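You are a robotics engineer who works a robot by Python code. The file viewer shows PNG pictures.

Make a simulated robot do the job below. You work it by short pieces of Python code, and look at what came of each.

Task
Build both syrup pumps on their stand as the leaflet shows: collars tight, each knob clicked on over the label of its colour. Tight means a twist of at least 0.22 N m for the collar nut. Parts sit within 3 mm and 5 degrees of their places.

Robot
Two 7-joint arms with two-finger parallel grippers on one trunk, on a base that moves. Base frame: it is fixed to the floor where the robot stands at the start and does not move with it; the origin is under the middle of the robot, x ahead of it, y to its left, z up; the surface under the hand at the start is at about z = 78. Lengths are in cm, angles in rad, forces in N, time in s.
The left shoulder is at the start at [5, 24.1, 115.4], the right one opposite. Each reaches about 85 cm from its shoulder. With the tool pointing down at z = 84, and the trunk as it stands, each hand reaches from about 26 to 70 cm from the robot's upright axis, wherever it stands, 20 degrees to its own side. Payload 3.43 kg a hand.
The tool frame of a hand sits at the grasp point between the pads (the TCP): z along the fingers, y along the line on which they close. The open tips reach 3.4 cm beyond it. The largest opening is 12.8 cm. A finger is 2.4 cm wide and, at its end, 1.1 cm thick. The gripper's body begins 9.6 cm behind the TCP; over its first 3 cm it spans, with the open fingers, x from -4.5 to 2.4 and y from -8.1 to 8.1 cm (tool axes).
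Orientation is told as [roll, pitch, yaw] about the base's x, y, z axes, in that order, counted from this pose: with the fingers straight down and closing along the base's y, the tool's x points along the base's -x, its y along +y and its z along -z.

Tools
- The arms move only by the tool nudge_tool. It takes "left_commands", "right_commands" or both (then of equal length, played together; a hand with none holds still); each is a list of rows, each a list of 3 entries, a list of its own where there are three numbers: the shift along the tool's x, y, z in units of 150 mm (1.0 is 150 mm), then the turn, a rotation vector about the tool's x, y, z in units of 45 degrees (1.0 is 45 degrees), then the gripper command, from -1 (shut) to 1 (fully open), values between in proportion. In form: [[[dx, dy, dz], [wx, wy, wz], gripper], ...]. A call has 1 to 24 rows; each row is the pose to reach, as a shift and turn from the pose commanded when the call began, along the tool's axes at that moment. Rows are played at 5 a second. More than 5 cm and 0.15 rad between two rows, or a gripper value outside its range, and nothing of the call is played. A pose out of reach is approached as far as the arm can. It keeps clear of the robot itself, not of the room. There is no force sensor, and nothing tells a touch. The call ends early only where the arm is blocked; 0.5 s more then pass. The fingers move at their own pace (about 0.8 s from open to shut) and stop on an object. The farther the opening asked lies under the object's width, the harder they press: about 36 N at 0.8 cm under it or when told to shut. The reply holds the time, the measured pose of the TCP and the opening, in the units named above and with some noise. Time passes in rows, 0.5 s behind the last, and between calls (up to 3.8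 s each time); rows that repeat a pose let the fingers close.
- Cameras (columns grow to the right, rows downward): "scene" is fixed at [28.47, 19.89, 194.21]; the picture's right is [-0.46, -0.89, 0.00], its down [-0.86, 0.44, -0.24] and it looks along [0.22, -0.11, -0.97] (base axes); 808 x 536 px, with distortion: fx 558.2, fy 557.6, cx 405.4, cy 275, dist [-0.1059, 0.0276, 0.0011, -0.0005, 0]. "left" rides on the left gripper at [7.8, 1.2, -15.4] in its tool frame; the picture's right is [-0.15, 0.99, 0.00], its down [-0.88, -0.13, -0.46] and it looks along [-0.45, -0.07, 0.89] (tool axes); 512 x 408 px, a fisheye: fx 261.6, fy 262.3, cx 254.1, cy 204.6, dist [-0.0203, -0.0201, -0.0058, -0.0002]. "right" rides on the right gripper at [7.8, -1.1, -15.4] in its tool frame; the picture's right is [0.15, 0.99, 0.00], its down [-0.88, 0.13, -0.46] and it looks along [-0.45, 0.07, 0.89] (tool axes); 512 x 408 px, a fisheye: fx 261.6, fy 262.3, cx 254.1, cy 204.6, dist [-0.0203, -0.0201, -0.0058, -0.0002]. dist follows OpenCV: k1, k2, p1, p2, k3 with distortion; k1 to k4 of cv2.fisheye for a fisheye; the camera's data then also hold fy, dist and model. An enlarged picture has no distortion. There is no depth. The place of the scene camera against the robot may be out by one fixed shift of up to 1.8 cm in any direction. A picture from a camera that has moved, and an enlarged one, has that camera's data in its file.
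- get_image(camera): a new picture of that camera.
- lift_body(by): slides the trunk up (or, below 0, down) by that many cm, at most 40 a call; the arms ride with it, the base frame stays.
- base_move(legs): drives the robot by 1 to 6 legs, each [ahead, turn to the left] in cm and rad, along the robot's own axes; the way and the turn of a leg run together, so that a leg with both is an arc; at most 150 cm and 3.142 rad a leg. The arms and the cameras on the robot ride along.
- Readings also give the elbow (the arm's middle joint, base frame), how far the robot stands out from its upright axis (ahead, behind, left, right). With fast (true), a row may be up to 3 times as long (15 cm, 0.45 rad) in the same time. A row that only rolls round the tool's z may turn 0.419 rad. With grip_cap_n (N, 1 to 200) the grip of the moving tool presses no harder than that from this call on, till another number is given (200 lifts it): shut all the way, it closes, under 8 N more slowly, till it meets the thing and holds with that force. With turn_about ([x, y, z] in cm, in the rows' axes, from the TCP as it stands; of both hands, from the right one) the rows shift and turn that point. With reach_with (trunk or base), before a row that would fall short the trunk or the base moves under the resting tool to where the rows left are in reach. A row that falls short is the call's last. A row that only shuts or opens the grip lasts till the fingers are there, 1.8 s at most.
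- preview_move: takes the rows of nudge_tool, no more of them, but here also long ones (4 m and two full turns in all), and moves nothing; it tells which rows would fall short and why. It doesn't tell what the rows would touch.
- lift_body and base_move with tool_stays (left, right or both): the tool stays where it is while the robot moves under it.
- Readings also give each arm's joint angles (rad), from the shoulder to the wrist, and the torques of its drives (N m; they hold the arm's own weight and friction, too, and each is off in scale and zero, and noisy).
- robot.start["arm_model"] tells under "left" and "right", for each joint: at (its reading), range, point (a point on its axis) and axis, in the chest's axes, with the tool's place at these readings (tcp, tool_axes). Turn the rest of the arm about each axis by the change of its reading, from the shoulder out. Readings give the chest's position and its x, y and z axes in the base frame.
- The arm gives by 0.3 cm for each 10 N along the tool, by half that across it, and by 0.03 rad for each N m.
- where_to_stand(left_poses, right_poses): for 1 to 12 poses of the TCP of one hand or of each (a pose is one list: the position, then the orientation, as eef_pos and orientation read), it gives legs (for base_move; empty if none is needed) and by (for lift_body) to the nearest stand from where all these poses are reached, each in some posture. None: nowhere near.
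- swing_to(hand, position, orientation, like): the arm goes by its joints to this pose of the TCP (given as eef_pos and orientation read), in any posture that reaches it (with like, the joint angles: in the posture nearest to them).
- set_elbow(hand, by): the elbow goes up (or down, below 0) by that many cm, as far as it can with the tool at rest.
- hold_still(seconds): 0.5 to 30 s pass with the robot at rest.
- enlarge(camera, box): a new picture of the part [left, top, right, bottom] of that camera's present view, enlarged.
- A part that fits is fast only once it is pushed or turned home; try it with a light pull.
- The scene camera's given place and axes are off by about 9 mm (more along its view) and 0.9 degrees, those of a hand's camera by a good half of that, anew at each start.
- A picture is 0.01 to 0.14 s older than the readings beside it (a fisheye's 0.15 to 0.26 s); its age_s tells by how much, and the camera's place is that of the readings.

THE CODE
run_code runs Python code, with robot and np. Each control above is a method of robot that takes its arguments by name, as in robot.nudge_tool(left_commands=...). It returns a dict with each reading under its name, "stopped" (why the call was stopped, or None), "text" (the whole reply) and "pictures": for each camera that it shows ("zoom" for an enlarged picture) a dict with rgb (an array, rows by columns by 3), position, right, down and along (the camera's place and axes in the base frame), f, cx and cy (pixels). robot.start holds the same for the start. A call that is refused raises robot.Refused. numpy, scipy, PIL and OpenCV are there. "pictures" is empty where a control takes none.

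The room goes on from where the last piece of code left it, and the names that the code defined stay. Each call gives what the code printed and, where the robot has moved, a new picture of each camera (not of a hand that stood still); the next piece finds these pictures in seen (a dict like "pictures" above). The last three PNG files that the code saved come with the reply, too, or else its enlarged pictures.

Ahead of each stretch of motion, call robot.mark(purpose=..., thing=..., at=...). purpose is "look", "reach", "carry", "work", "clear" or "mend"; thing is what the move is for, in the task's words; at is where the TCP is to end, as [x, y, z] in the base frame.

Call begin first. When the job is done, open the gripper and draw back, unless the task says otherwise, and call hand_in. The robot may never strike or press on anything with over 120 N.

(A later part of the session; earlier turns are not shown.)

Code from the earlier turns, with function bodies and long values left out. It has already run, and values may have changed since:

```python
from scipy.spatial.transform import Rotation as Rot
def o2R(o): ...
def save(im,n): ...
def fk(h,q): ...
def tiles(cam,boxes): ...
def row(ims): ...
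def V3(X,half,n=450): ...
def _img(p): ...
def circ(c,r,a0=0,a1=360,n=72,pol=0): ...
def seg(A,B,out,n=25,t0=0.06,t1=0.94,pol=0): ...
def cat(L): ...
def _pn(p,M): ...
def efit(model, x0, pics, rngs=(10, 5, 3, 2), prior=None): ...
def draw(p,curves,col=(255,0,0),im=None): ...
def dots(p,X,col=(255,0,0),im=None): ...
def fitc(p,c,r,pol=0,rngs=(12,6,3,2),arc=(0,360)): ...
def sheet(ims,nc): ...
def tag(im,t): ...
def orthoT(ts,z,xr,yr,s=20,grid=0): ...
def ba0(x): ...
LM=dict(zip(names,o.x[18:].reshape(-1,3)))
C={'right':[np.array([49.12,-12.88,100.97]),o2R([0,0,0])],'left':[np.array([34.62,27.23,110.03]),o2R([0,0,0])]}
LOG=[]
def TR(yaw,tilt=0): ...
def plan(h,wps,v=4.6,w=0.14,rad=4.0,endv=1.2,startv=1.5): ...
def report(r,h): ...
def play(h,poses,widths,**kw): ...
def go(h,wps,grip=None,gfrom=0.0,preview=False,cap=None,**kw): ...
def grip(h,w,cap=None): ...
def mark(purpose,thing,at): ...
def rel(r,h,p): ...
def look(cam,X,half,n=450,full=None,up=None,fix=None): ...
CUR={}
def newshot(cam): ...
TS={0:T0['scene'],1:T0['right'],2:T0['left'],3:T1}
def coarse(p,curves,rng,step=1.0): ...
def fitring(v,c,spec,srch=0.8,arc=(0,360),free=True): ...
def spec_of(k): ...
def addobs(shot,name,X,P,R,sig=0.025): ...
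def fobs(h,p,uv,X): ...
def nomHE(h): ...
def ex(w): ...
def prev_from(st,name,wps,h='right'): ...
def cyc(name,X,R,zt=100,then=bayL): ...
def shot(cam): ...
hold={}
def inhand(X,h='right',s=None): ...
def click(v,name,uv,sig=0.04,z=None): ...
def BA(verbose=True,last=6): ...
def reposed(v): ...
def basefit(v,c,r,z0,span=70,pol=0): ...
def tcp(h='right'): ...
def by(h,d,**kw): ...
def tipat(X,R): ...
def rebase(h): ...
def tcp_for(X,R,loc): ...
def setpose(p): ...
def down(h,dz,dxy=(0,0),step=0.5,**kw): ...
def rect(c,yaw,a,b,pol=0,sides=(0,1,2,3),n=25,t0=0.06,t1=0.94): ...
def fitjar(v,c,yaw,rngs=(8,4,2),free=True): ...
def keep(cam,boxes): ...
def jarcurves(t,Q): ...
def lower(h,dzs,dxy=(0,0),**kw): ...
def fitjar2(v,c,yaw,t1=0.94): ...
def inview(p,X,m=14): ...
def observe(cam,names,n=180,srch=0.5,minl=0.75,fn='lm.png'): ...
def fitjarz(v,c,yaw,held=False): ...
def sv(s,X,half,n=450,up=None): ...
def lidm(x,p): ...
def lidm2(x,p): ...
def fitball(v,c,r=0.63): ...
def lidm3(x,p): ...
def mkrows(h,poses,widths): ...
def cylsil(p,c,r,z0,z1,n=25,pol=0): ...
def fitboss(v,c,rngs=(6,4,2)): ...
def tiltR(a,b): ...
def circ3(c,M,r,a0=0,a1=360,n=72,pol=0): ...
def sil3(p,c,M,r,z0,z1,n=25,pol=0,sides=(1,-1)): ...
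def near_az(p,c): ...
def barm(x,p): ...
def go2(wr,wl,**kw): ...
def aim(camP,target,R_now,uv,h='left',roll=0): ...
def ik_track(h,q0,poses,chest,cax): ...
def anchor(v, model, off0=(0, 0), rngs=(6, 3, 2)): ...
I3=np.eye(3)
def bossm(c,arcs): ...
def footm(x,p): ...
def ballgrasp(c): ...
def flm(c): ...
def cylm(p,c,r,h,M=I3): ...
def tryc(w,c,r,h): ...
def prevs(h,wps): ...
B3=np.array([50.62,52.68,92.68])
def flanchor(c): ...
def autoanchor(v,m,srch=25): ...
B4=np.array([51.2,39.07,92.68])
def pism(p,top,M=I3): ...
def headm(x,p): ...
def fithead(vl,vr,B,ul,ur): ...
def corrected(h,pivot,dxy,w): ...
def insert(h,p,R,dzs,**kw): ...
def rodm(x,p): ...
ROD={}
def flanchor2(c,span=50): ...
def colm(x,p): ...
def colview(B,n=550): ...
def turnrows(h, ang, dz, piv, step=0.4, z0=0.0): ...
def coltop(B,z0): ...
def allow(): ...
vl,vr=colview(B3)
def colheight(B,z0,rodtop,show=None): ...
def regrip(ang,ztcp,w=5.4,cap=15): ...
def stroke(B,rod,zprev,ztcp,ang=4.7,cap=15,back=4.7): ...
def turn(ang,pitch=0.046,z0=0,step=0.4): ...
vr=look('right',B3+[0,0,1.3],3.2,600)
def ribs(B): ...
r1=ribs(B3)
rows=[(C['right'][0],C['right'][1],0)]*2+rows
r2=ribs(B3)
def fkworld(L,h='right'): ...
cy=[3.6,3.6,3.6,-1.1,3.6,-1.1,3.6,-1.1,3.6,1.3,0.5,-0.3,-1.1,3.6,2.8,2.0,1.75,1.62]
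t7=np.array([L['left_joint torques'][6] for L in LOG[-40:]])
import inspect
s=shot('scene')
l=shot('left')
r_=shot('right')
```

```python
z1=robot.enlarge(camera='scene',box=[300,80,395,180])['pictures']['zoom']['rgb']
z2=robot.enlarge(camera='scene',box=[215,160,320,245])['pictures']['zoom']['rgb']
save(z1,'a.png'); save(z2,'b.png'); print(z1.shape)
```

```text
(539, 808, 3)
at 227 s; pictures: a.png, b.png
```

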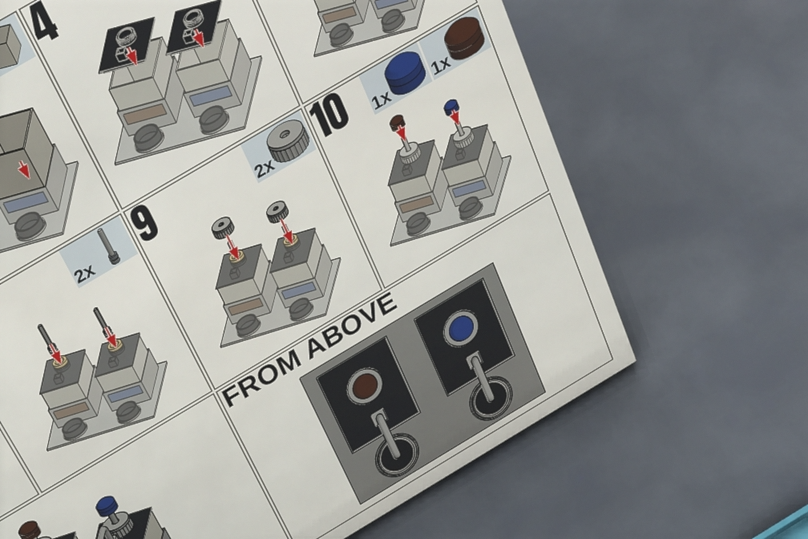

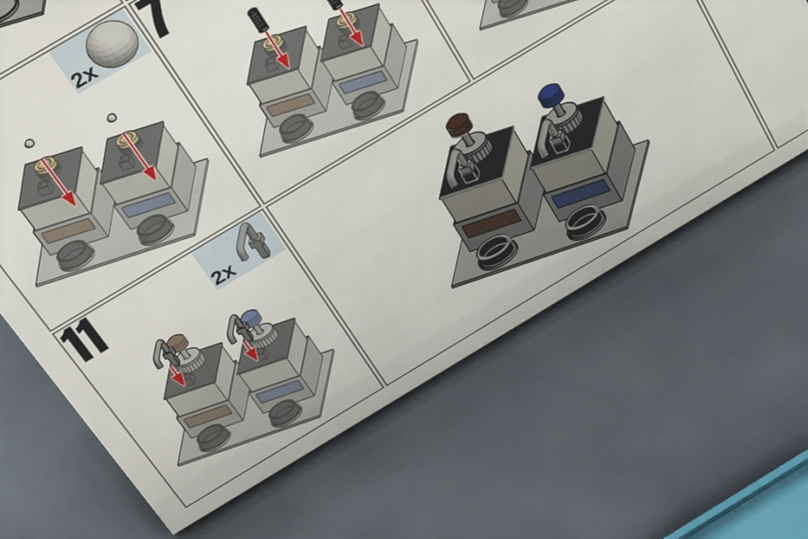

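```python
h='right'; p=C[h][0].copy()
mark('clear','collar nut',[p[0],p[1],102.5])
grip(h,5.4,cap=30)
c2=LM['col2'].copy(); RC=TR(np.pi+0.105)
mark('reach','collar nut',[c2[0],c2[1],82.6])
go(h,[(p+[0,0,7.5],None),((48.5,30,102.5),TR(2.5)),((c2[0],c2[1]+1.5,93),TR(3.2)),((c2[0],c2[1],87.5),RC)],grip=5.9,gfrom=1.0,rad=3.0)
shot('right'); shot('scene')
ims=observe('right',['h1','h2','r1','r2','sh1','sh2','col2'],fn=None); BA(last=1)
v=look('right',LM['col2'],3.5,450); x,q,im=fitring(v,LM['col2'],[(2.29,0),(0.6,0)],0.6); print(x,q,LM['col2'],tcp())
save(sheet(ims,7),'a.png'); save(im,'b.png')
```

```text
t 227.8 right [50.57 52.68 95.49] err [-0.11 -0.05 -0.16] [ 0.    -0.003  0.005] w 5.43 stop None 
  q [1.719, -0.117, -1.674, 1.11, 1.754, -1.529, -0.066] tau [13.16, 0.19, 6.85, -0.64, -0.05, -0.02, 0.08] elb [48.54, 22.65, 120.16] chest z 115.77
t 232.0 right [45.5   0.57 87.39] err [ 0.   -0.06 -0.11] [-0.003  0.002 -0.004] w 5.92 stop None 
  q [1.454, 1.782, -1.656, 2.423, 1.435, -1.422, -2.251] tau [2.21, 0.49, 6.22, 1.78, -0.16, 0.0, 0.04] elb [27.62, -23.26, 115.6] chest z 115.38
HE l [ 0.485 -0.212 -0.298 -0.006  0.006  0.002] r [ 1.04  -0.155 -0.424 -0.005 -0.001 -0.001] sd [0.021 0.015 0.045] fing [1.169 3.401 0.061]
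off {('left', 1): [0.036, -0.074, -0.035, 0.0], ('right', 1): [-0.016, -0.02, -0.02, 0.001]}
  126 right true-read [-0.012 -0.032  0.041 -0.     0.     0.003] true-cmd [-0.01 -0.09 -0.07]
worst [(101, 'col2', 0.04), (0, 'boss2', 0.04), (6, 'oRFR', 0.08), (13, 'cup3', 0.04), (13, 'oRFR', 0.08), (101, 'col1', 0.04)] median 0.016
[45.472  0.63   2.271  0.58 ] {'inl': 0.67, 'rms': 0.31, 'n': 146} [45.498  0.637 80.671] (array([45.488,  0.538, 87.431]), array([[ 0.995,  0.103, -0.002],
       [ 0.103, -0.995, -0.003],
       [-0.002,  0.003, -1.   ]]))
at 232 s; pictures: scene, right, a.png, b.png
```

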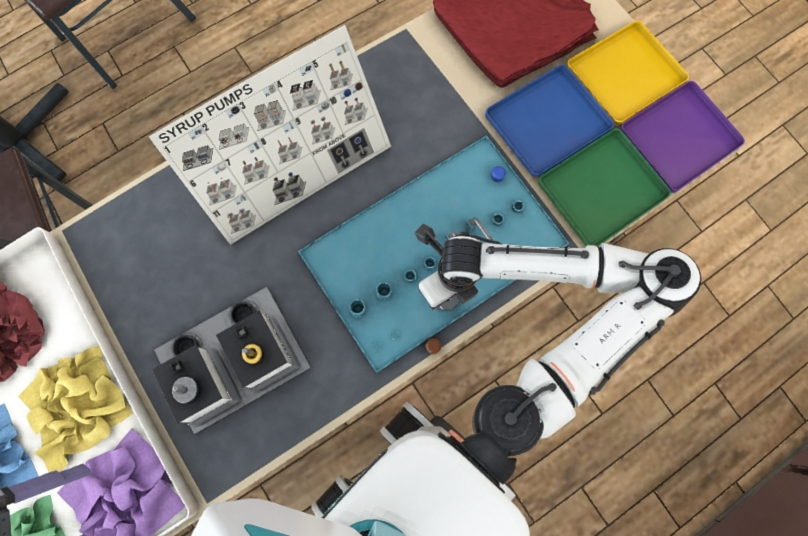

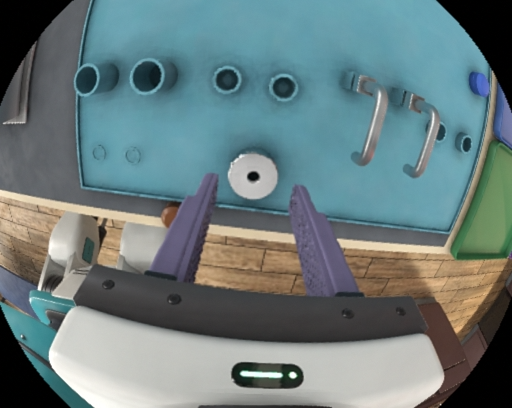

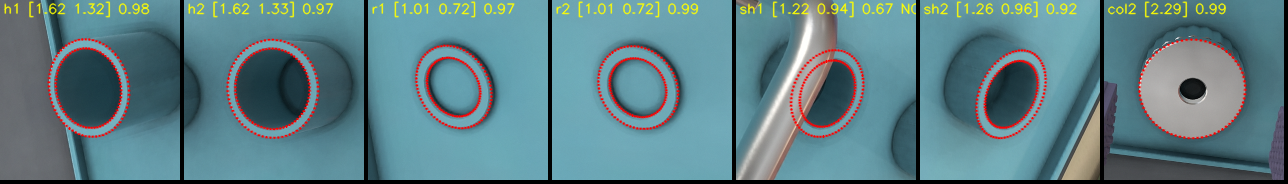

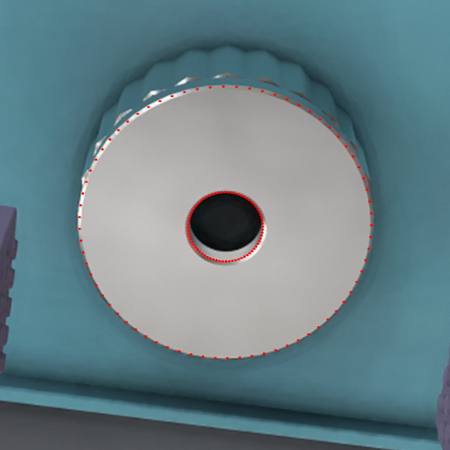

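```python
sC2=keep('right',[[330,55,410,125],[335,110,415,180],[380,75,460,140],[385,125,465,195],[455,55,511,115],[140,185,200,245]])
sC2s=keep('scene',[[435,205,505,270],[478,155,520,195],[413,326,453,366]])
print(sC2,sC2s)
a=sv(sC2,(54.5,-6,83),6,600); b=sv(sC2,(55,-11.8,83),6,600)
c=sv(sC2s,(54.5,-9,83),8,600)
save(row([a['rgb'],b['rgb'],c['rgb']]),'a.png')
```

```text
126 127
at 232 s; pictures: a.png
```

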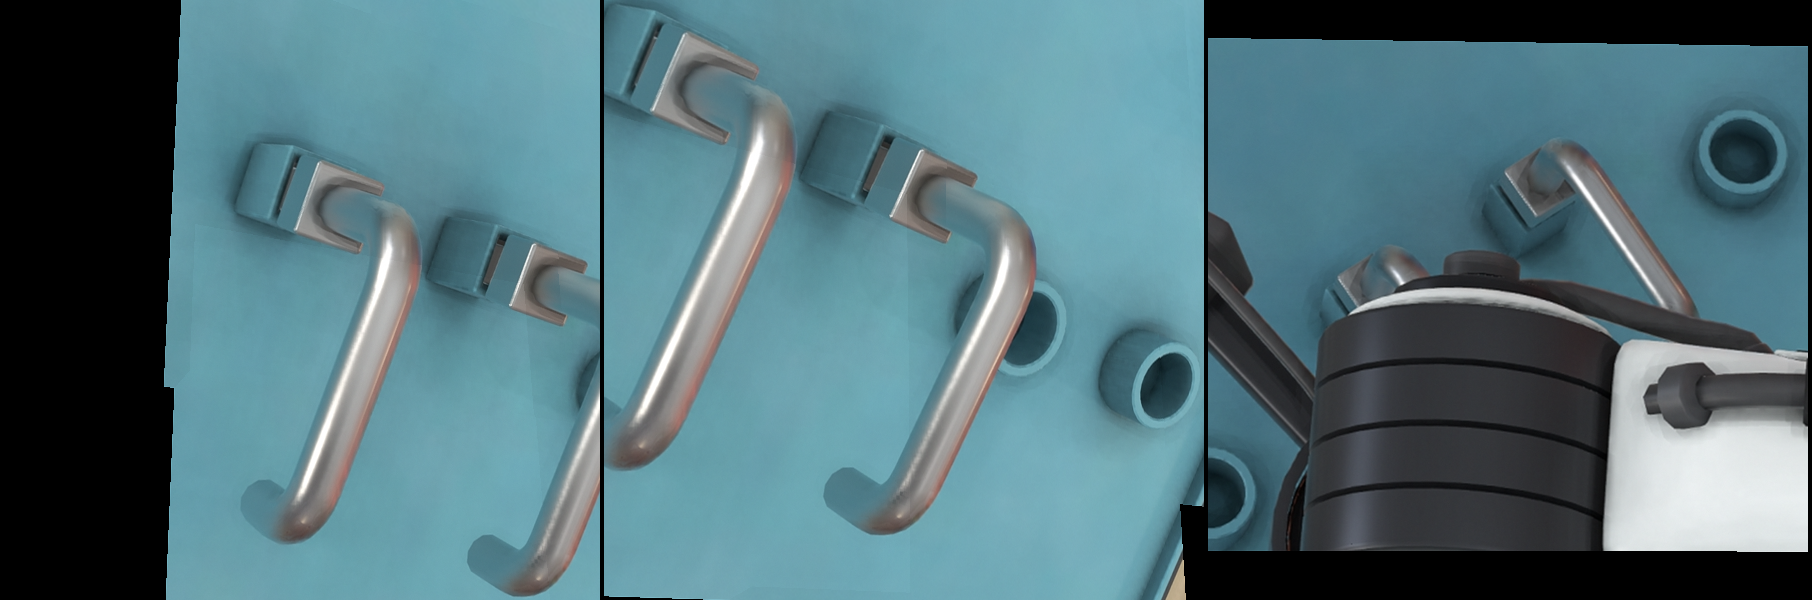

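```python
go(h,[((45.49,0.68,82.6),RC)],grip=5.7)
grip(h,0,cap=30)
shot('right')
ims=observe('right',['h1','h2','r1','r2','sh1','sh2'],fn=None); BA(last=1)
v=look('right',LM['col2'],3.5,450); x,q,im=fitring(v,LM['col2'],[(2.29,0),(0.6,0)],0.6); print(x,q,inhand([x[0],x[1],80.68]))
sC3=keep('right',[[340,20,430,100],[350,80,440,170],[400,50,480,130],[410,110,490,190]])
save(im,'b.png')
print(prevs(h,[(C[h][0]+[0,0,12],None),((49,20,103),None),((51.2,39.05,101.8),TR(3.6))]))
```

```text
t 233.0 right [45.52  0.51 82.5 ] err [ 0.03 -0.17 -0.1 ] [-0.005 -0.006 -0.001] w 5.69 stop None 
  q [1.344, 1.723, -1.759, 2.379, 1.281, -1.267, -2.204] tau [3.38, 2.13, 6.16, 2.14, -0.14, 0.04, 0.06] elb [29.37, -22.95, 115.88] chest z 115.38
t 234.2 right [45.53  0.51 82.5 ] err [ 0.04 -0.17 -0.1 ] [-0.005 -0.006 -0.001] w 4.63 stop None 
  q [1.344, 1.724, -1.759, 2.379, 1.281, -1.267, -2.204] tau [2.44, 2.07, 5.69, 2.1, -0.06, 0.13, -0.01] elb [29.37, -22.95, 115.88] chest z 115.38
HE l [ 0.488 -0.213 -0.303 -0.006  0.006  0.002] r [ 1.044 -0.157 -0.429 -0.005 -0.001 -0.001] sd [0.02  0.015 0.045] fing [1.17  3.402 0.063]
off {('left', 1): [0.038, -0.077, -0.033, 0.0], ('right', 1): [-0.015, -0.025, -0.024, 0.001]}
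  128 right true-read [ 0.02   0.078  0.002 -0.001 -0.     0.   ] true-cmd [ 0.06 -0.09 -0.1 ]
worst [(101, 'col2', 0.04), (13, 'cup3', 0.04), (0, 'boss2', 0.04), (6, 'oRFR', 0.08), (13, 'oRFR', 0.08), (101, 'col1', 0.04)] median 0.015
[45.46   0.563  2.297  0.578] {'inl': 0.84, 'rms': 0.39, 'n': 145} [-0.101  0.003  1.822]
every row is in reach
at 234 s; pictures: scene, right, b.png
```

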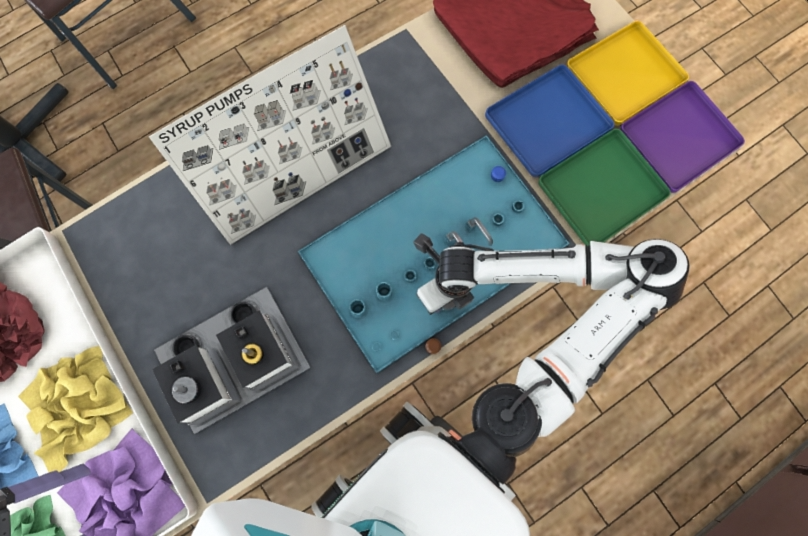

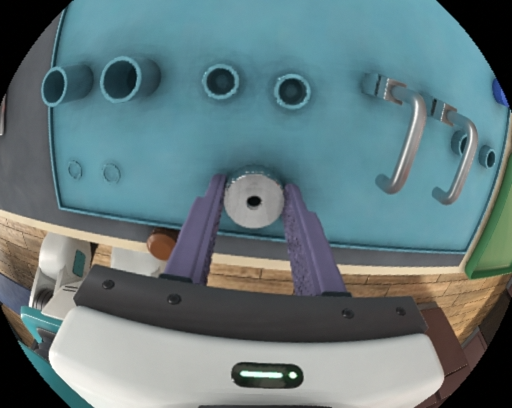

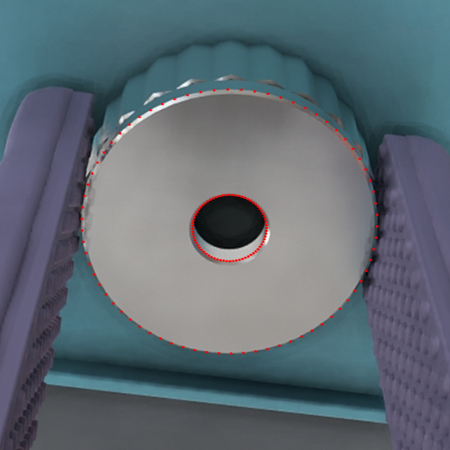

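```python
t_=tiles('right',[[130,215,195,275]])
for t in t_: t['shot']=CUR['right']['shot']; setpose(t)
TS[sC3]+=t_
hold['col']=np.array([-0.10,0.0,1.82]); R36=TR(3.6); RT=ROD['R'].copy()
tgt=tcp_for(RT+[0,0,2.85],R36,hold['col']); print(tgt)
mark('carry','collar nut',[tgt[0],tgt[1],95.85])
p=C[h][0]
go(h,[(p+[0,0,9],None),((48.5,20,103),TR(3.45)),(tgt+[0,0,1.2],R36),(tgt,R36)],rad=4.0)
shot('right'); shot('left')
vl=look('left',B4+[0,0,4.0],5.5,700,up=(0,0,1)); vr=look('right',B4+[0,0,4.0],5,700)
print(autoanchor(vl,flanchor(B4)),autoanchor(vr,flanchor2(B4,65)))
c0=C[h][0]+R36@hold['col']
x,q=efit(colm,c0,[vl,vr],(8,4,2)); print(x,q,'exp',c0,'rod',RT)
rm=lambda p:sil3(p,RT,I3,0.495,-3.6,-0.3,30)
save(row([draw(vl,colm(x,vl)+flanchor(B4)(vl)+rm(vl)),draw(vr,colm(x,vr)+flanchor2(B4,65)(vr)+rm(vr))]),'a.png'); print(allow())
```

```text
Traceback (most recent call last):
  File "code124", line 5, in <module>
    tgt=tcp_for(RT+[0,0,2.85],R36,hold['col']); print(tgt)
                ~~^~~~~~~~~~~
ValueError: operands could not be broadcast together with shapes (5,) (3,)
at 234 s; pictures: 858_zoom.png
```

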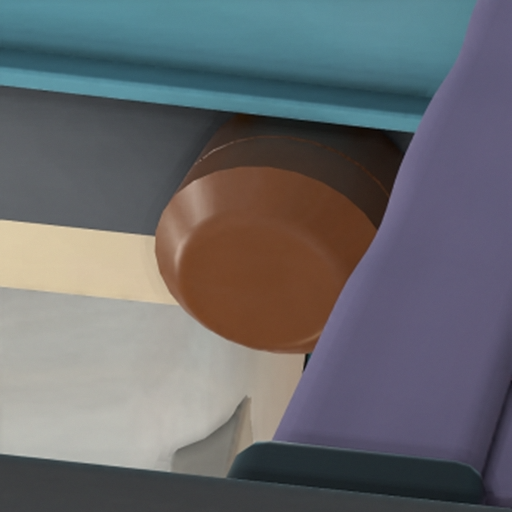

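```python
print(ROD); RT=ROD['R'][:3].copy()
tgt=tcp_for(RT+[0,0,2.85],R36,hold['col']); print(tgt)
mark('carry','collar nut',[tgt[0],tgt[1],95.85])
p=C[h][0]
go(h,[(p+[0,0,9],None),((48.5,20,103),TR(3.45)),(tgt+[0,0,1.2],R36),(tgt,R36)],rad=4.0)
shot('right'); shot('left')
vl=look('left',B4+[0,0,4.0],5.5,700,up=(0,0,1)); vr=look('right',B4+[0,0,4.0],5,700)
print(autoanchor(vl,flanchor(B4)),autoanchor(vr,flanchor2(B4,65)))
c0=C[h][0]+R36@hold['col']
x,q=efit(colm,c0,[vl,vr],(8,4,2)); print(x,q,'exp',c0,'rod',RT)
rm=lambda p:sil3(p,RT,I3,0.495,-3.6,-0.3,30)
save(row([draw(vl,colm(x,vl)+flanchor(B4)(vl)+rm(vl)),draw(vr,colm(x,vr)+flanchor2(B4,65)(vr)+rm(vr))]),'a.png'); print(allow())
```

```text
{'L': array([50.663, 52.734, 97.22 , -0.   ,  0.   ]), 'R': array([51.249, 39.028, 97.198,  0.001,  0.002])}
[ 51.339  39.072 101.868]
t 237.3 right [ 51.21  39.07 101.63] err [-0.13 -0.   -0.24] [-0.007  0.    -0.001] w 4.62 stop None 
  q [1.747, 0.332, -1.496, 1.641, 1.749, -1.696, -1.93] tau [12.86, 0.69, 8.44, -0.41, -0.21, 0.15, 0.11] elb [52.2, 9.89, 121.26] chest z 115.95
(array([ 3.6, -0.4]), 1.0) (array([6.2, 0.1]), 1.0)
[ 51.191  39.089 100.003] {'inl': 0.69, 'rms': 0.51, 'n': 125} exp [ 51.249  39.028 100.048] rod [51.249 39.028 97.198]
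[' [5.411, -1.047]']
at 237 s; pictures: scene, right, a.png
```

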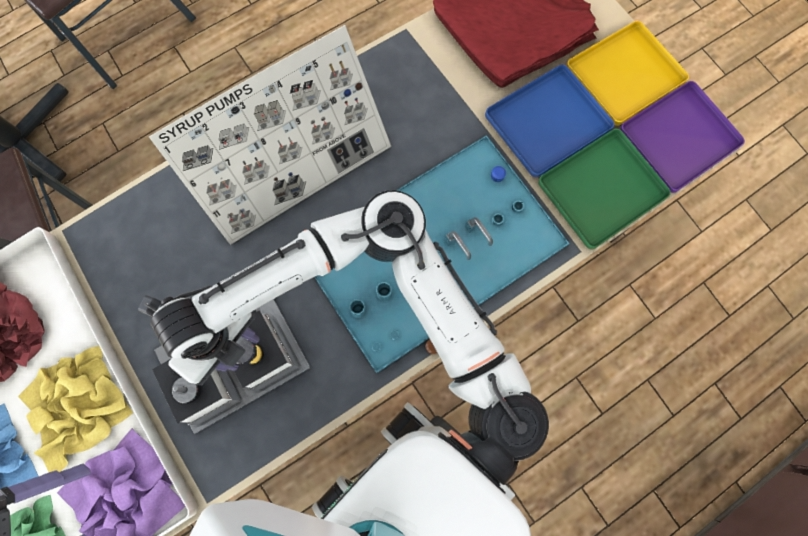

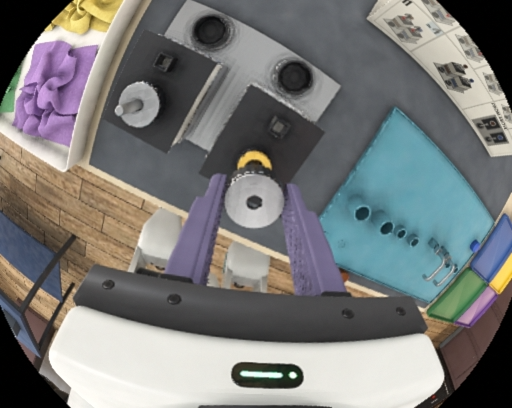

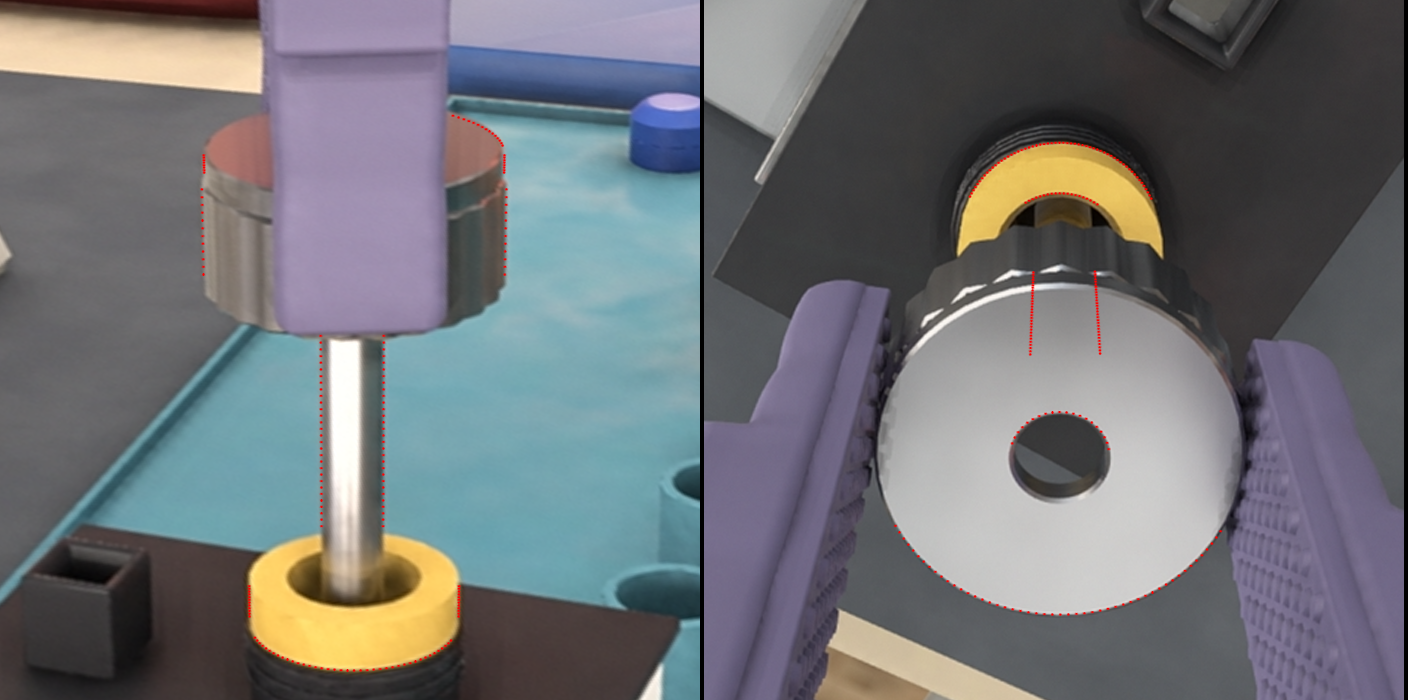

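```python
lower(h,[0.6,1.4,2.0,2.5,3.0,3.6,4.2],dxy=(0.04,-0.045))
shot('right'); shot('left')
vl=look('left',B4+[0,0,2.5],4.5,650,up=(0,0,1)); vr=look('right',B4+[0,0,2.5],4,650)
print(autoanchor(vl,flanchor(B4)))
c0=np.array([51.23,39.045,95.8])
x,q=efit(colm,c0,[vl],(8,4,2),prior=lambda y:[(y[1]-39.045)*300]); print(x,q)
save(row([draw(vl,colm(x,vl)+flanchor(B4)(vl)),vr['rgb']]),'a.png')
```

```text
t 239.1 right [51.29 39.01 97.59] err [-0.09 -0.02 -0.08] [-0.006 -0.002 -0.001] w 4.62 stop None 
  q [1.698, 0.344, -1.557, 1.67, 1.696, -1.621, -1.927] tau [13.03, 0.13, 8.68, -0.31, -0.02, -0.08, 0.01] elb [52.43, 9.19, 119.79] chest z 115.77
(array([6.3, 2.2]), 1.0)
Traceback (most recent call last):
  File "code126", line 6, in <module>
    x,q=efit(colm,c0,[vl],(8,4,2),prior=lambda y:[(y[1]-39.045)*300]); print(x,q)
        ~~~~^^^^^^^^^^^^^^^^^^^^^^^^^^^^^^^^^^^^^^^^^^^^^^^^^^^^^^^^^
  File "code13", line 47, in efit
    o=least_squares(res,x,loss='cauchy',f_scale=max(0.5,rng/5)); x=o.x
  File "code13", line 44, in res
    r=[(((proj(p,cat(model(y,p))[0])-e)*n).sum(1))[ok] for p,(e,n,ok) in zip(pics,D)]
          ~~~~~~~~~~~~~~~~~~~~~~~~~~^~
ValueError: operands could not be broadcast together with shapes (70,2) (55,2)
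at 239 s; pictures: scene, right, 868_zoom.png, 869_zoom.png
```

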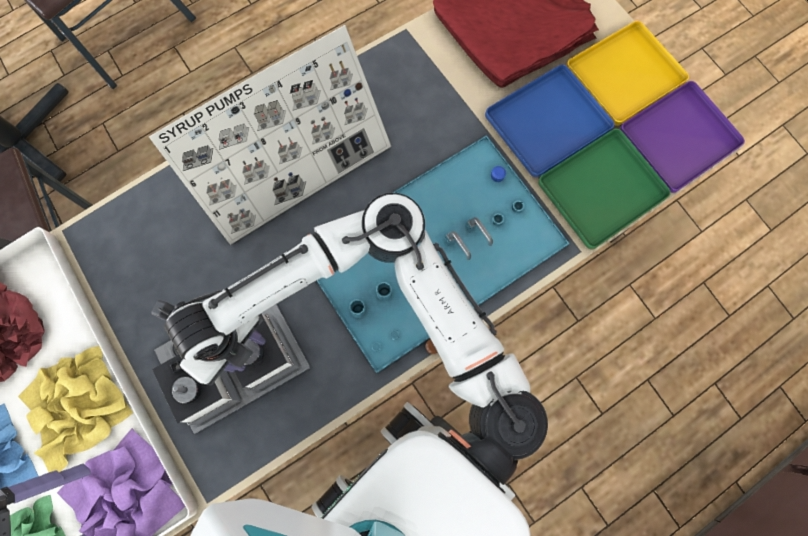

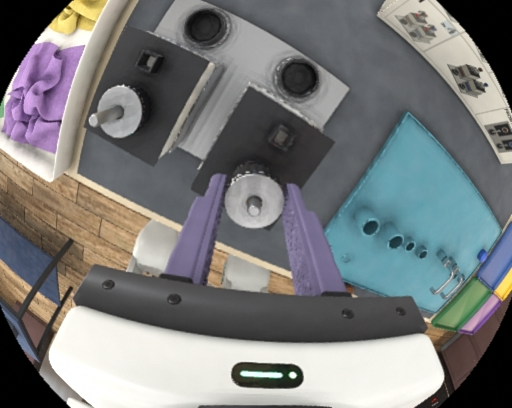

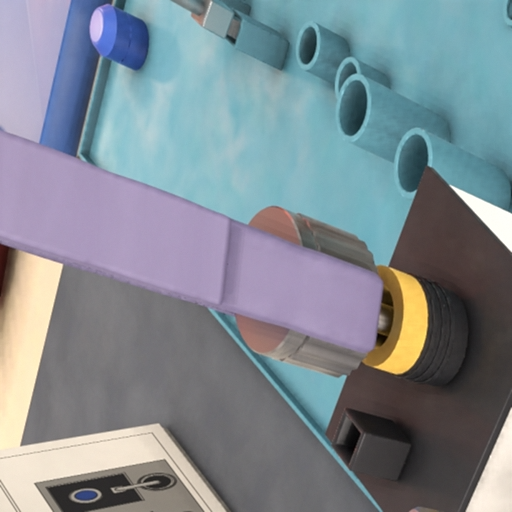

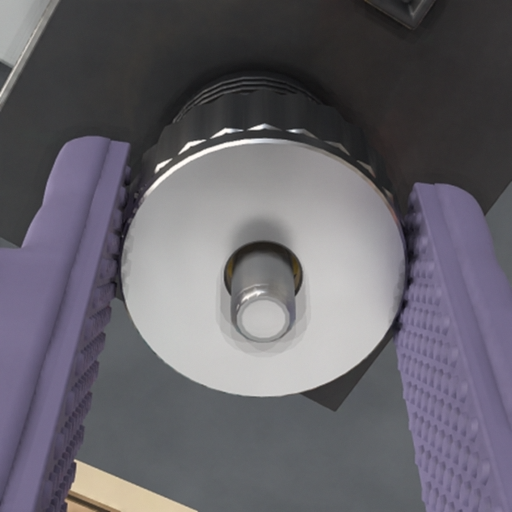

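```python
print(prevs(h,[(C[h][0],TR(3.9)),(C[h][0],TR(4.1)),(C[h][0],TR(4.3)),(C[h][0],TR(4.5))]))
print([ (j['range']) for j in robot.start['arm_model']['right']['joints']] if 'joints' in robot.start['arm_model']['right'] else robot.start['arm_model']['right'].keys())
mark('work','collar nut',[51.3,39.05,95.6])
lower(h,[0.6,1.1,1.5,1.82])
shot('left'); 
def colh2(B,z0,rodtop):
    return colheight(B,z0,rodtop)
vl=look('left',B4+[0,0,1.0],4,600,up=(0,0,1)); save(vl['rgb'],'a.png')
```

```text
every row is in reach
dict_keys(['at', 'range', 'point', 'axis', 'slides', 'tcp', 'tool_axes'])
t 240.2 right [51.34 39.03 95.77] err [-0.04  0.   -0.08] [-0.006 -0.002 -0.001] w 4.62 stop None 
  q [1.669, 0.346, -1.573, 1.679, 1.663, -1.597, -1.922] tau [12.05, -0.38, 7.86, -0.16, -0.22, 0.07, 0.05] elb [52.48, 9.01, 118.78] chest z 115.77
at 240 s; pictures: scene, right, a.png
```

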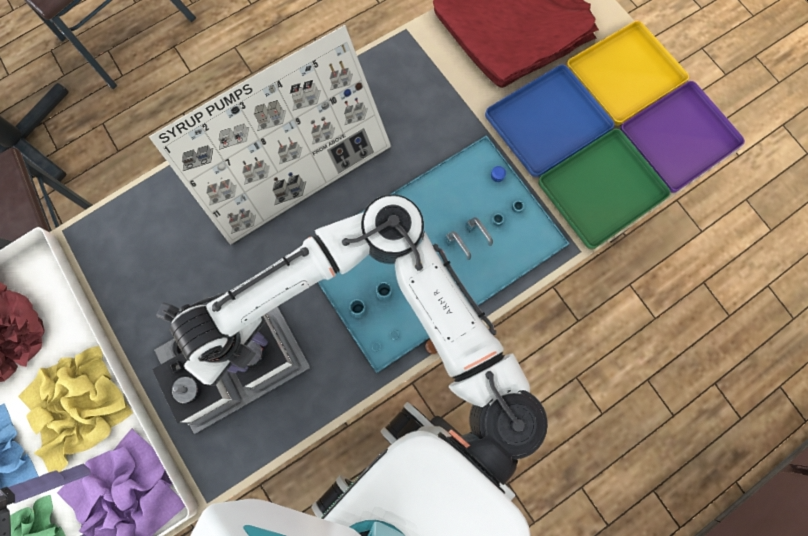

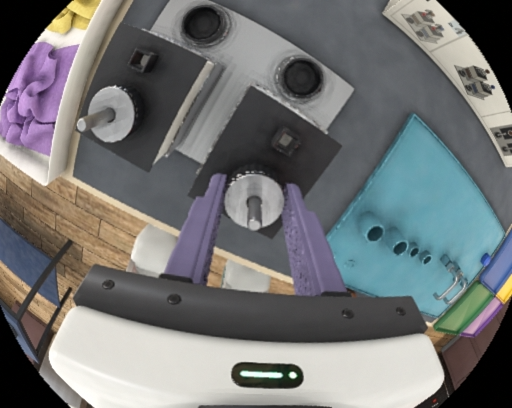

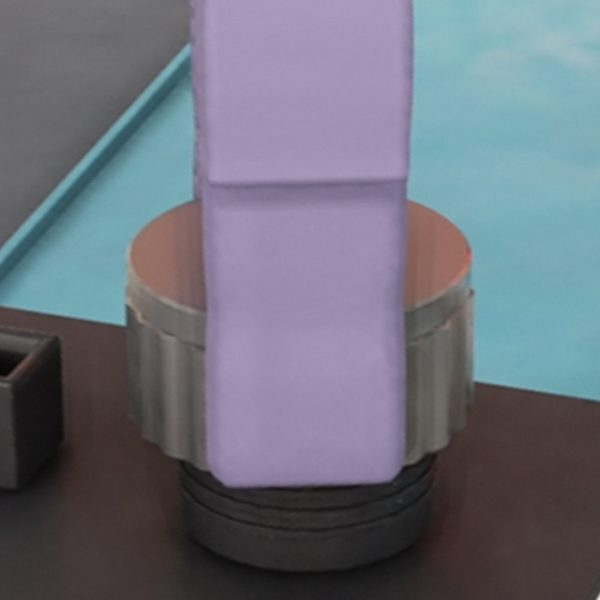

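```python
print(robot.start['arm_model']['right']['range'])
AX=(C[h][0]+C[h][1]@hold['col'])[:2].copy(); print('AX',AX)
rows=turnrows(h,4.7,0.046*4.7,hold['col'],z0=0.04)
play(h,rows,[0]*len(rows))
z1,im=colheight(B4,93.76,RT); save(im,'a.png'); print(allow())
```

```text
[[-1.15192, 2.96706], [-0.40143, 2.56563], [-2.56563, 2.56563], [0.03491, 2.51327], [-2.86234, 2.86234], [-2.00713, 2.00713], [-3.00197, 3.00197]]
AX [51.289 38.983]
t 243.2 right [51.21 39.15 95.64] err [-0.03  0.08  0.05] [-0.001 -0.005  0.001] w 4.62 stop None 
  q [1.829, 0.333, -1.772, 1.691, 1.798, -1.431, 2.758] tau [10.69, -0.38, 7.04, -1.01, 0.13, -0.16, 0.04] elb [51.88, 9.32, 122.93] chest z 115.61
collar top 93.911 {'inl': 0.89, 'rms': 0.37, 'n': 72} (array([-0. ,  4.5]), 1.0)
[' [0.698, -5.76]']
at 243 s; pictures: scene, right, a.png
```

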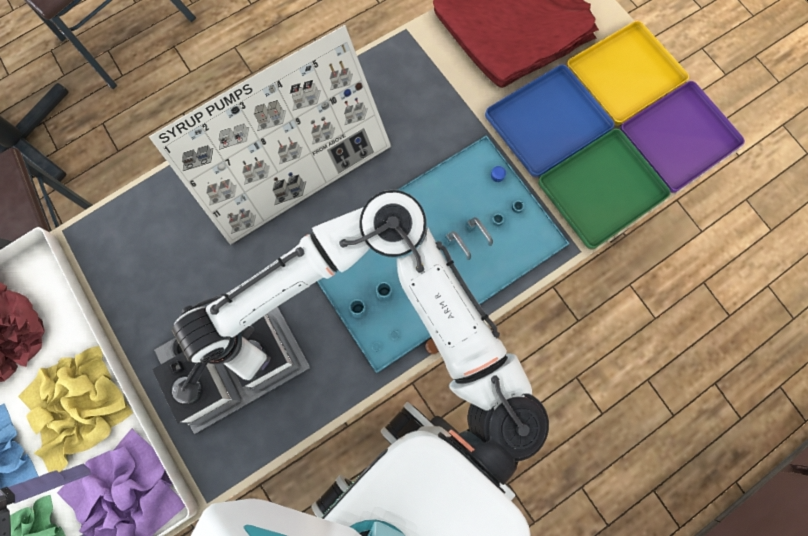

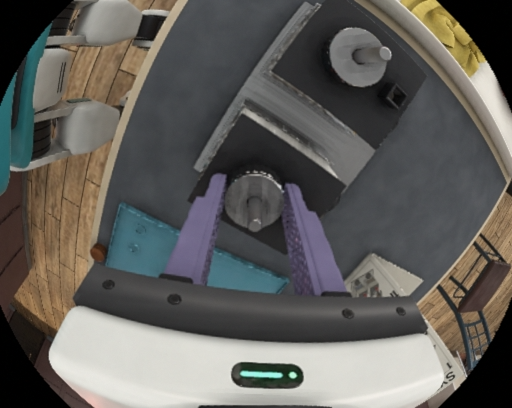

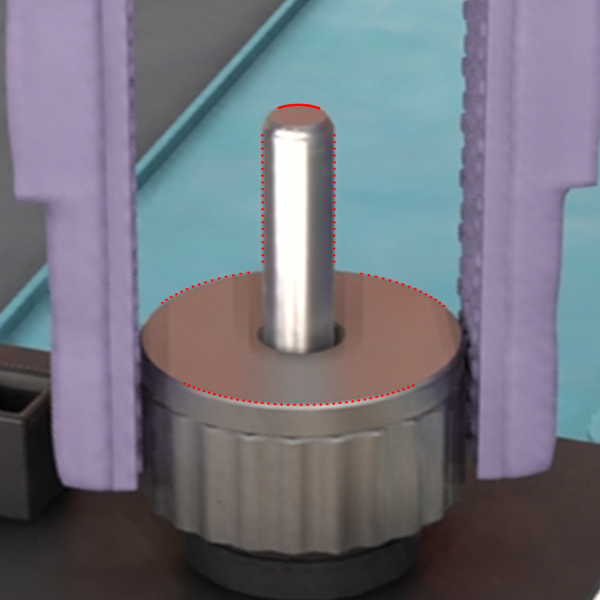

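```python
z2,im=stroke(B4,RT,z1,95.78,ang=5.4,back=5.4); save(im,'a.png'); print(allow())
```

```text
t 248.1 right [51.32 38.84 95.58] err [ 0.03 -0.14 -0.2 ] [-0.005 -0.001  0.005] w 4.59 stop None 
  q [1.662, 0.349, -1.564, 1.686, 1.658, -1.604, -2.625] tau [12.28, 0.5, 8.16, 0.1, -0.08, 0.07, -0.09] elb [52.25, 8.99, 118.25] chest z 115.52
t 251.4 right [51.32 38.96 95.45] err [ 0.03 -0.02 -0.04] [-0.002 -0.     0.005] w 4.59 stop None 
  q [1.817, 0.335, -1.765, 1.684, 1.792, -1.442, 2.749] tau [12.5, 0.42, 8.38, -0.54, -0.25, 0.36, 0.08] elb [52.0, 9.15, 122.42] chest z 115.61
collar top 93.650 {'inl': 0.99, 'rms': 0.44, 'n': 72} (array([0.2, 4.4]), 0.99)
sank 0.261
[' [0.698, -5.76]']
at 251 s; pictures: scene, a.png
```

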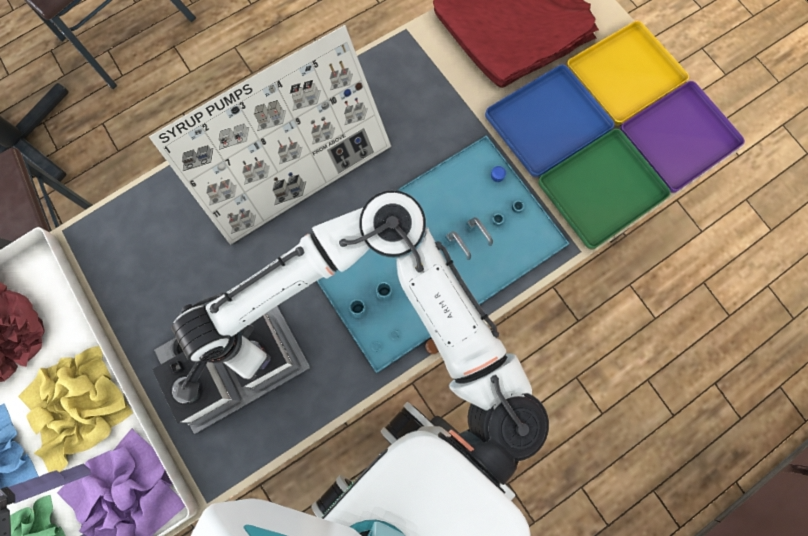

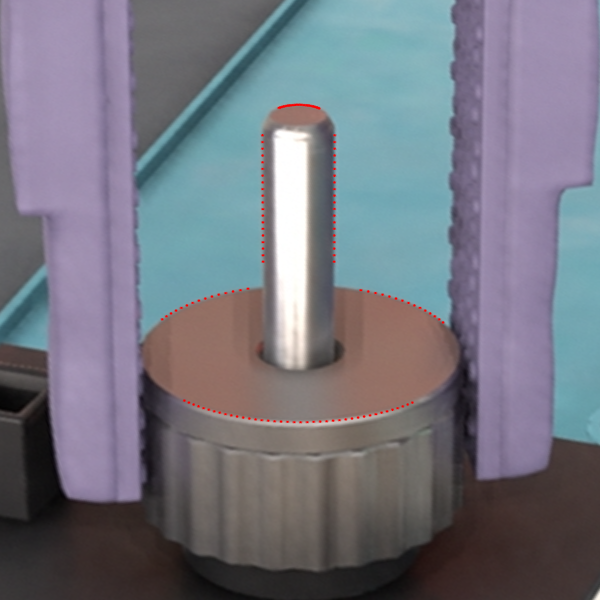

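```python
z3,im=stroke(B4,RT,z2,95.78,ang=5.4,back=5.4); save(im,'a.png'); print(allow())
```

```text
t 256.5 right [51.2  38.91 95.59] err [-0.09 -0.07 -0.19] [-0.002 -0.005  0.005] w 4.52 stop None 
  q [1.632, 0.351, -1.541, 1.691, 1.628, -1.616, -2.62] tau [12.65, 0.2, 8.18, 0.16, -0.11, 0.01, 0.08] elb [52.62, 8.55, 118.1] chest z 115.99
t 259.7 right [51.31 39.01 95.36] err [ 0.02  0.03 -0.13] [ 0.    -0.001  0.002] w 4.52 stop None 
  q [1.813, 0.34, -1.759, 1.693, 1.784, -1.438, 2.756] tau [12.19, 0.83, 8.27, -0.52, -0.04, 0.24, 0.1] elb [52.06, 8.88, 122.63] chest z 115.71
collar top 93.406 {'inl': 0.99, 'rms': 0.34, 'n': 72} (array([1.8, 4.4]), 1.0)
sank 0.244
[' [0.175, -5.76]']
at 260 s; pictures: scene, a.png
```

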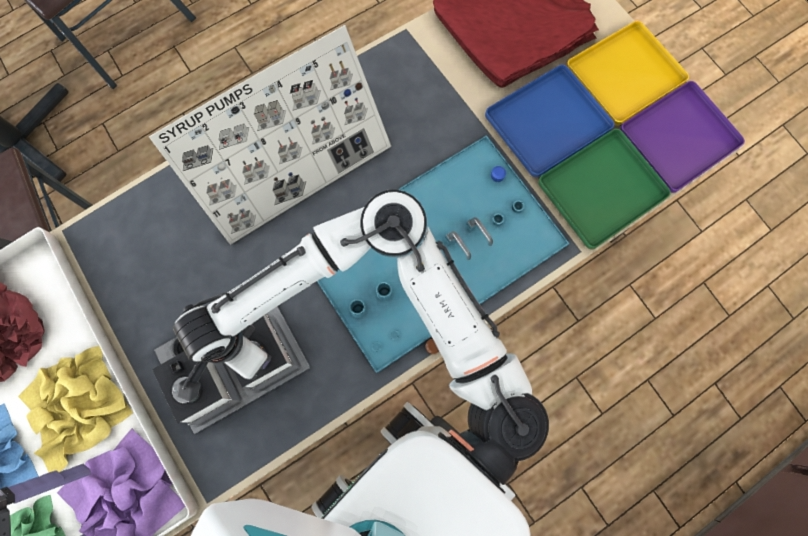

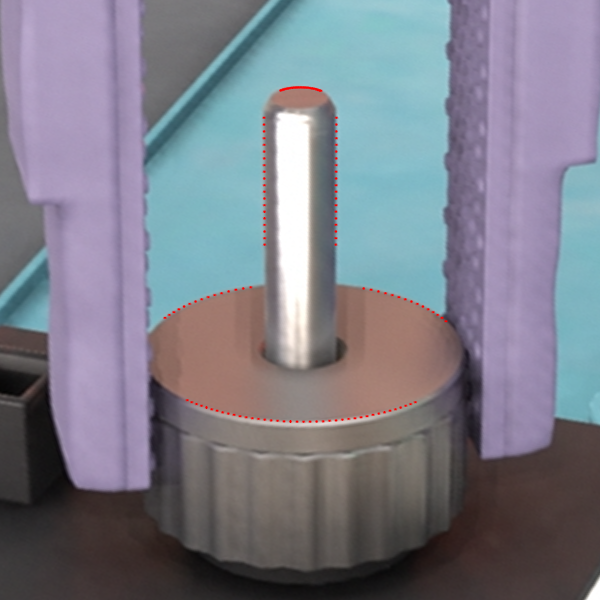

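```python
mark('work','collar nut',[AX[0],AX[1],95.5])
regrip(5.6,95.75,cap=24)
tot=4.8; t7=turn(4.8,z0=0.04); print('tot',tot,'tau7',t7)
while t7<0.25 and tot<5.55:
    t7=turn(0.4); tot+=0.4; print('tot',tot,'tau7',t7)
z4,im=colheight(B4,93.17,RT); save(im,'a.png'); print(allow())
```

```text
t 264.4 right [51.23 38.89 95.69] err [-0.06 -0.09 -0.06] [-0.004 -0.004  0.005] w 4.59 stop None 
  q [1.651, 0.349, -1.553, 1.688, 1.648, -1.611, -2.82] tau [12.63, 0.27, 7.93, 0.1, -0.06, 0.13, 0.03] elb [52.51, 9.03, 118.25] chest z 115.54
t 267.6 right [51.31 39.09 95.62] err [0.02 0.11 0.13] [ 0.002 -0.007  0.008] w 4.61 stop None 
  q [1.761, 0.346, -1.698, 1.695, 1.735, -1.487, 1.965] tau [12.05, 1.62, 6.49, -1.01, -0.16, -1.0, 0.4] elb [51.92, 8.93, 121.43] chest z 115.82
tot 4.8 tau7 0.4
collar top 93.217 {'inl': 0.82, 'rms': 0.38, 'n': 45} (array([0.3, 3.5]), 1.0)
[' [1.047, -4.887]']
at 268 s; pictures: scene, right, a.png
```

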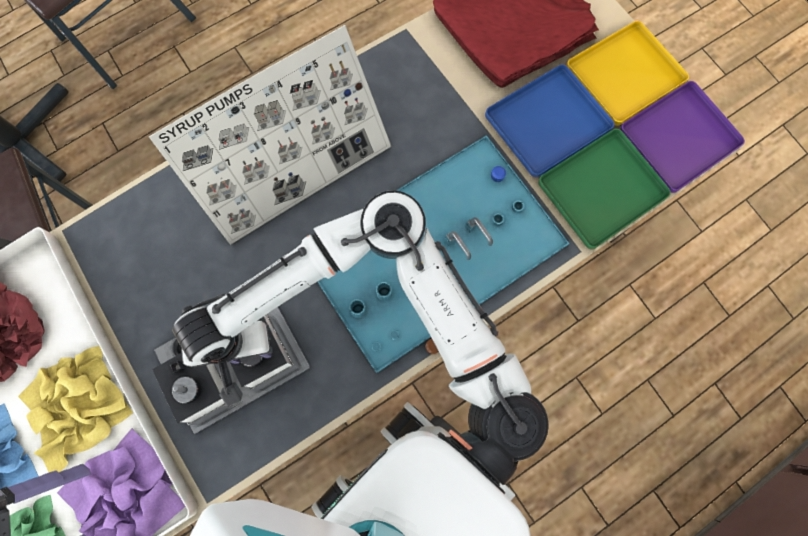

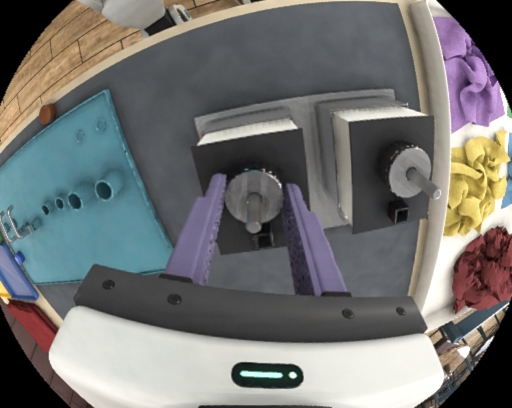

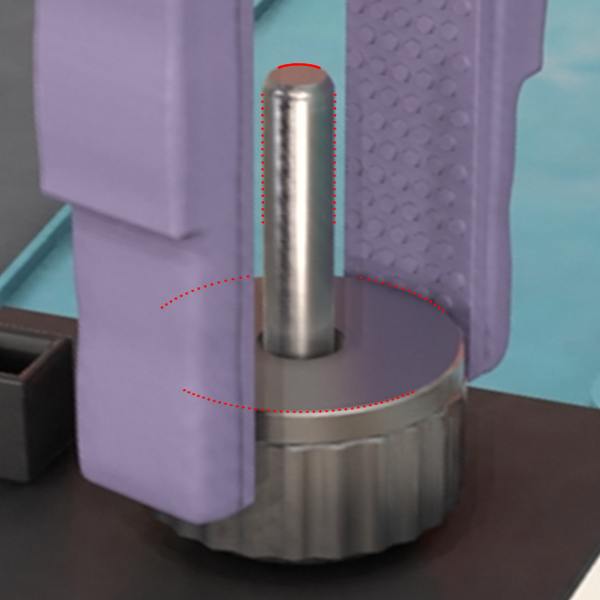

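```python
shot('left'); va=look('left',np.array([B4[0],B4[1],92.4]),3.0,600,up=(0,0,1))
rows=turnrows(h,0.3,0.0,(0,0,0),step=0.15); play(h,rows,[0]*len(rows),grip_cap_n=32)
shot('left'); vb=look('left',np.array([B4[0],B4[1],92.4]),3.0,600,up=(0,0,1))
save(np.vstack([va['rgb'][200:520],vb['rgb'][200:520]]),'a.png')
```

```text
t 268.6 right [51.35 39.09 95.57] err [0.06 0.11 0.08] [ 0.001 -0.006  0.015] w 4.48 stop None 
  q [1.78, 0.342, -1.721, 1.691, 1.752, -1.47, 2.251] tau [11.51, 0.88, 6.63, -0.46, 0.37, -0.93, 0.83] elb [52.13, 9.09, 121.45] chest z 115.81
at 269 s; pictures: scene, right, a.png
```

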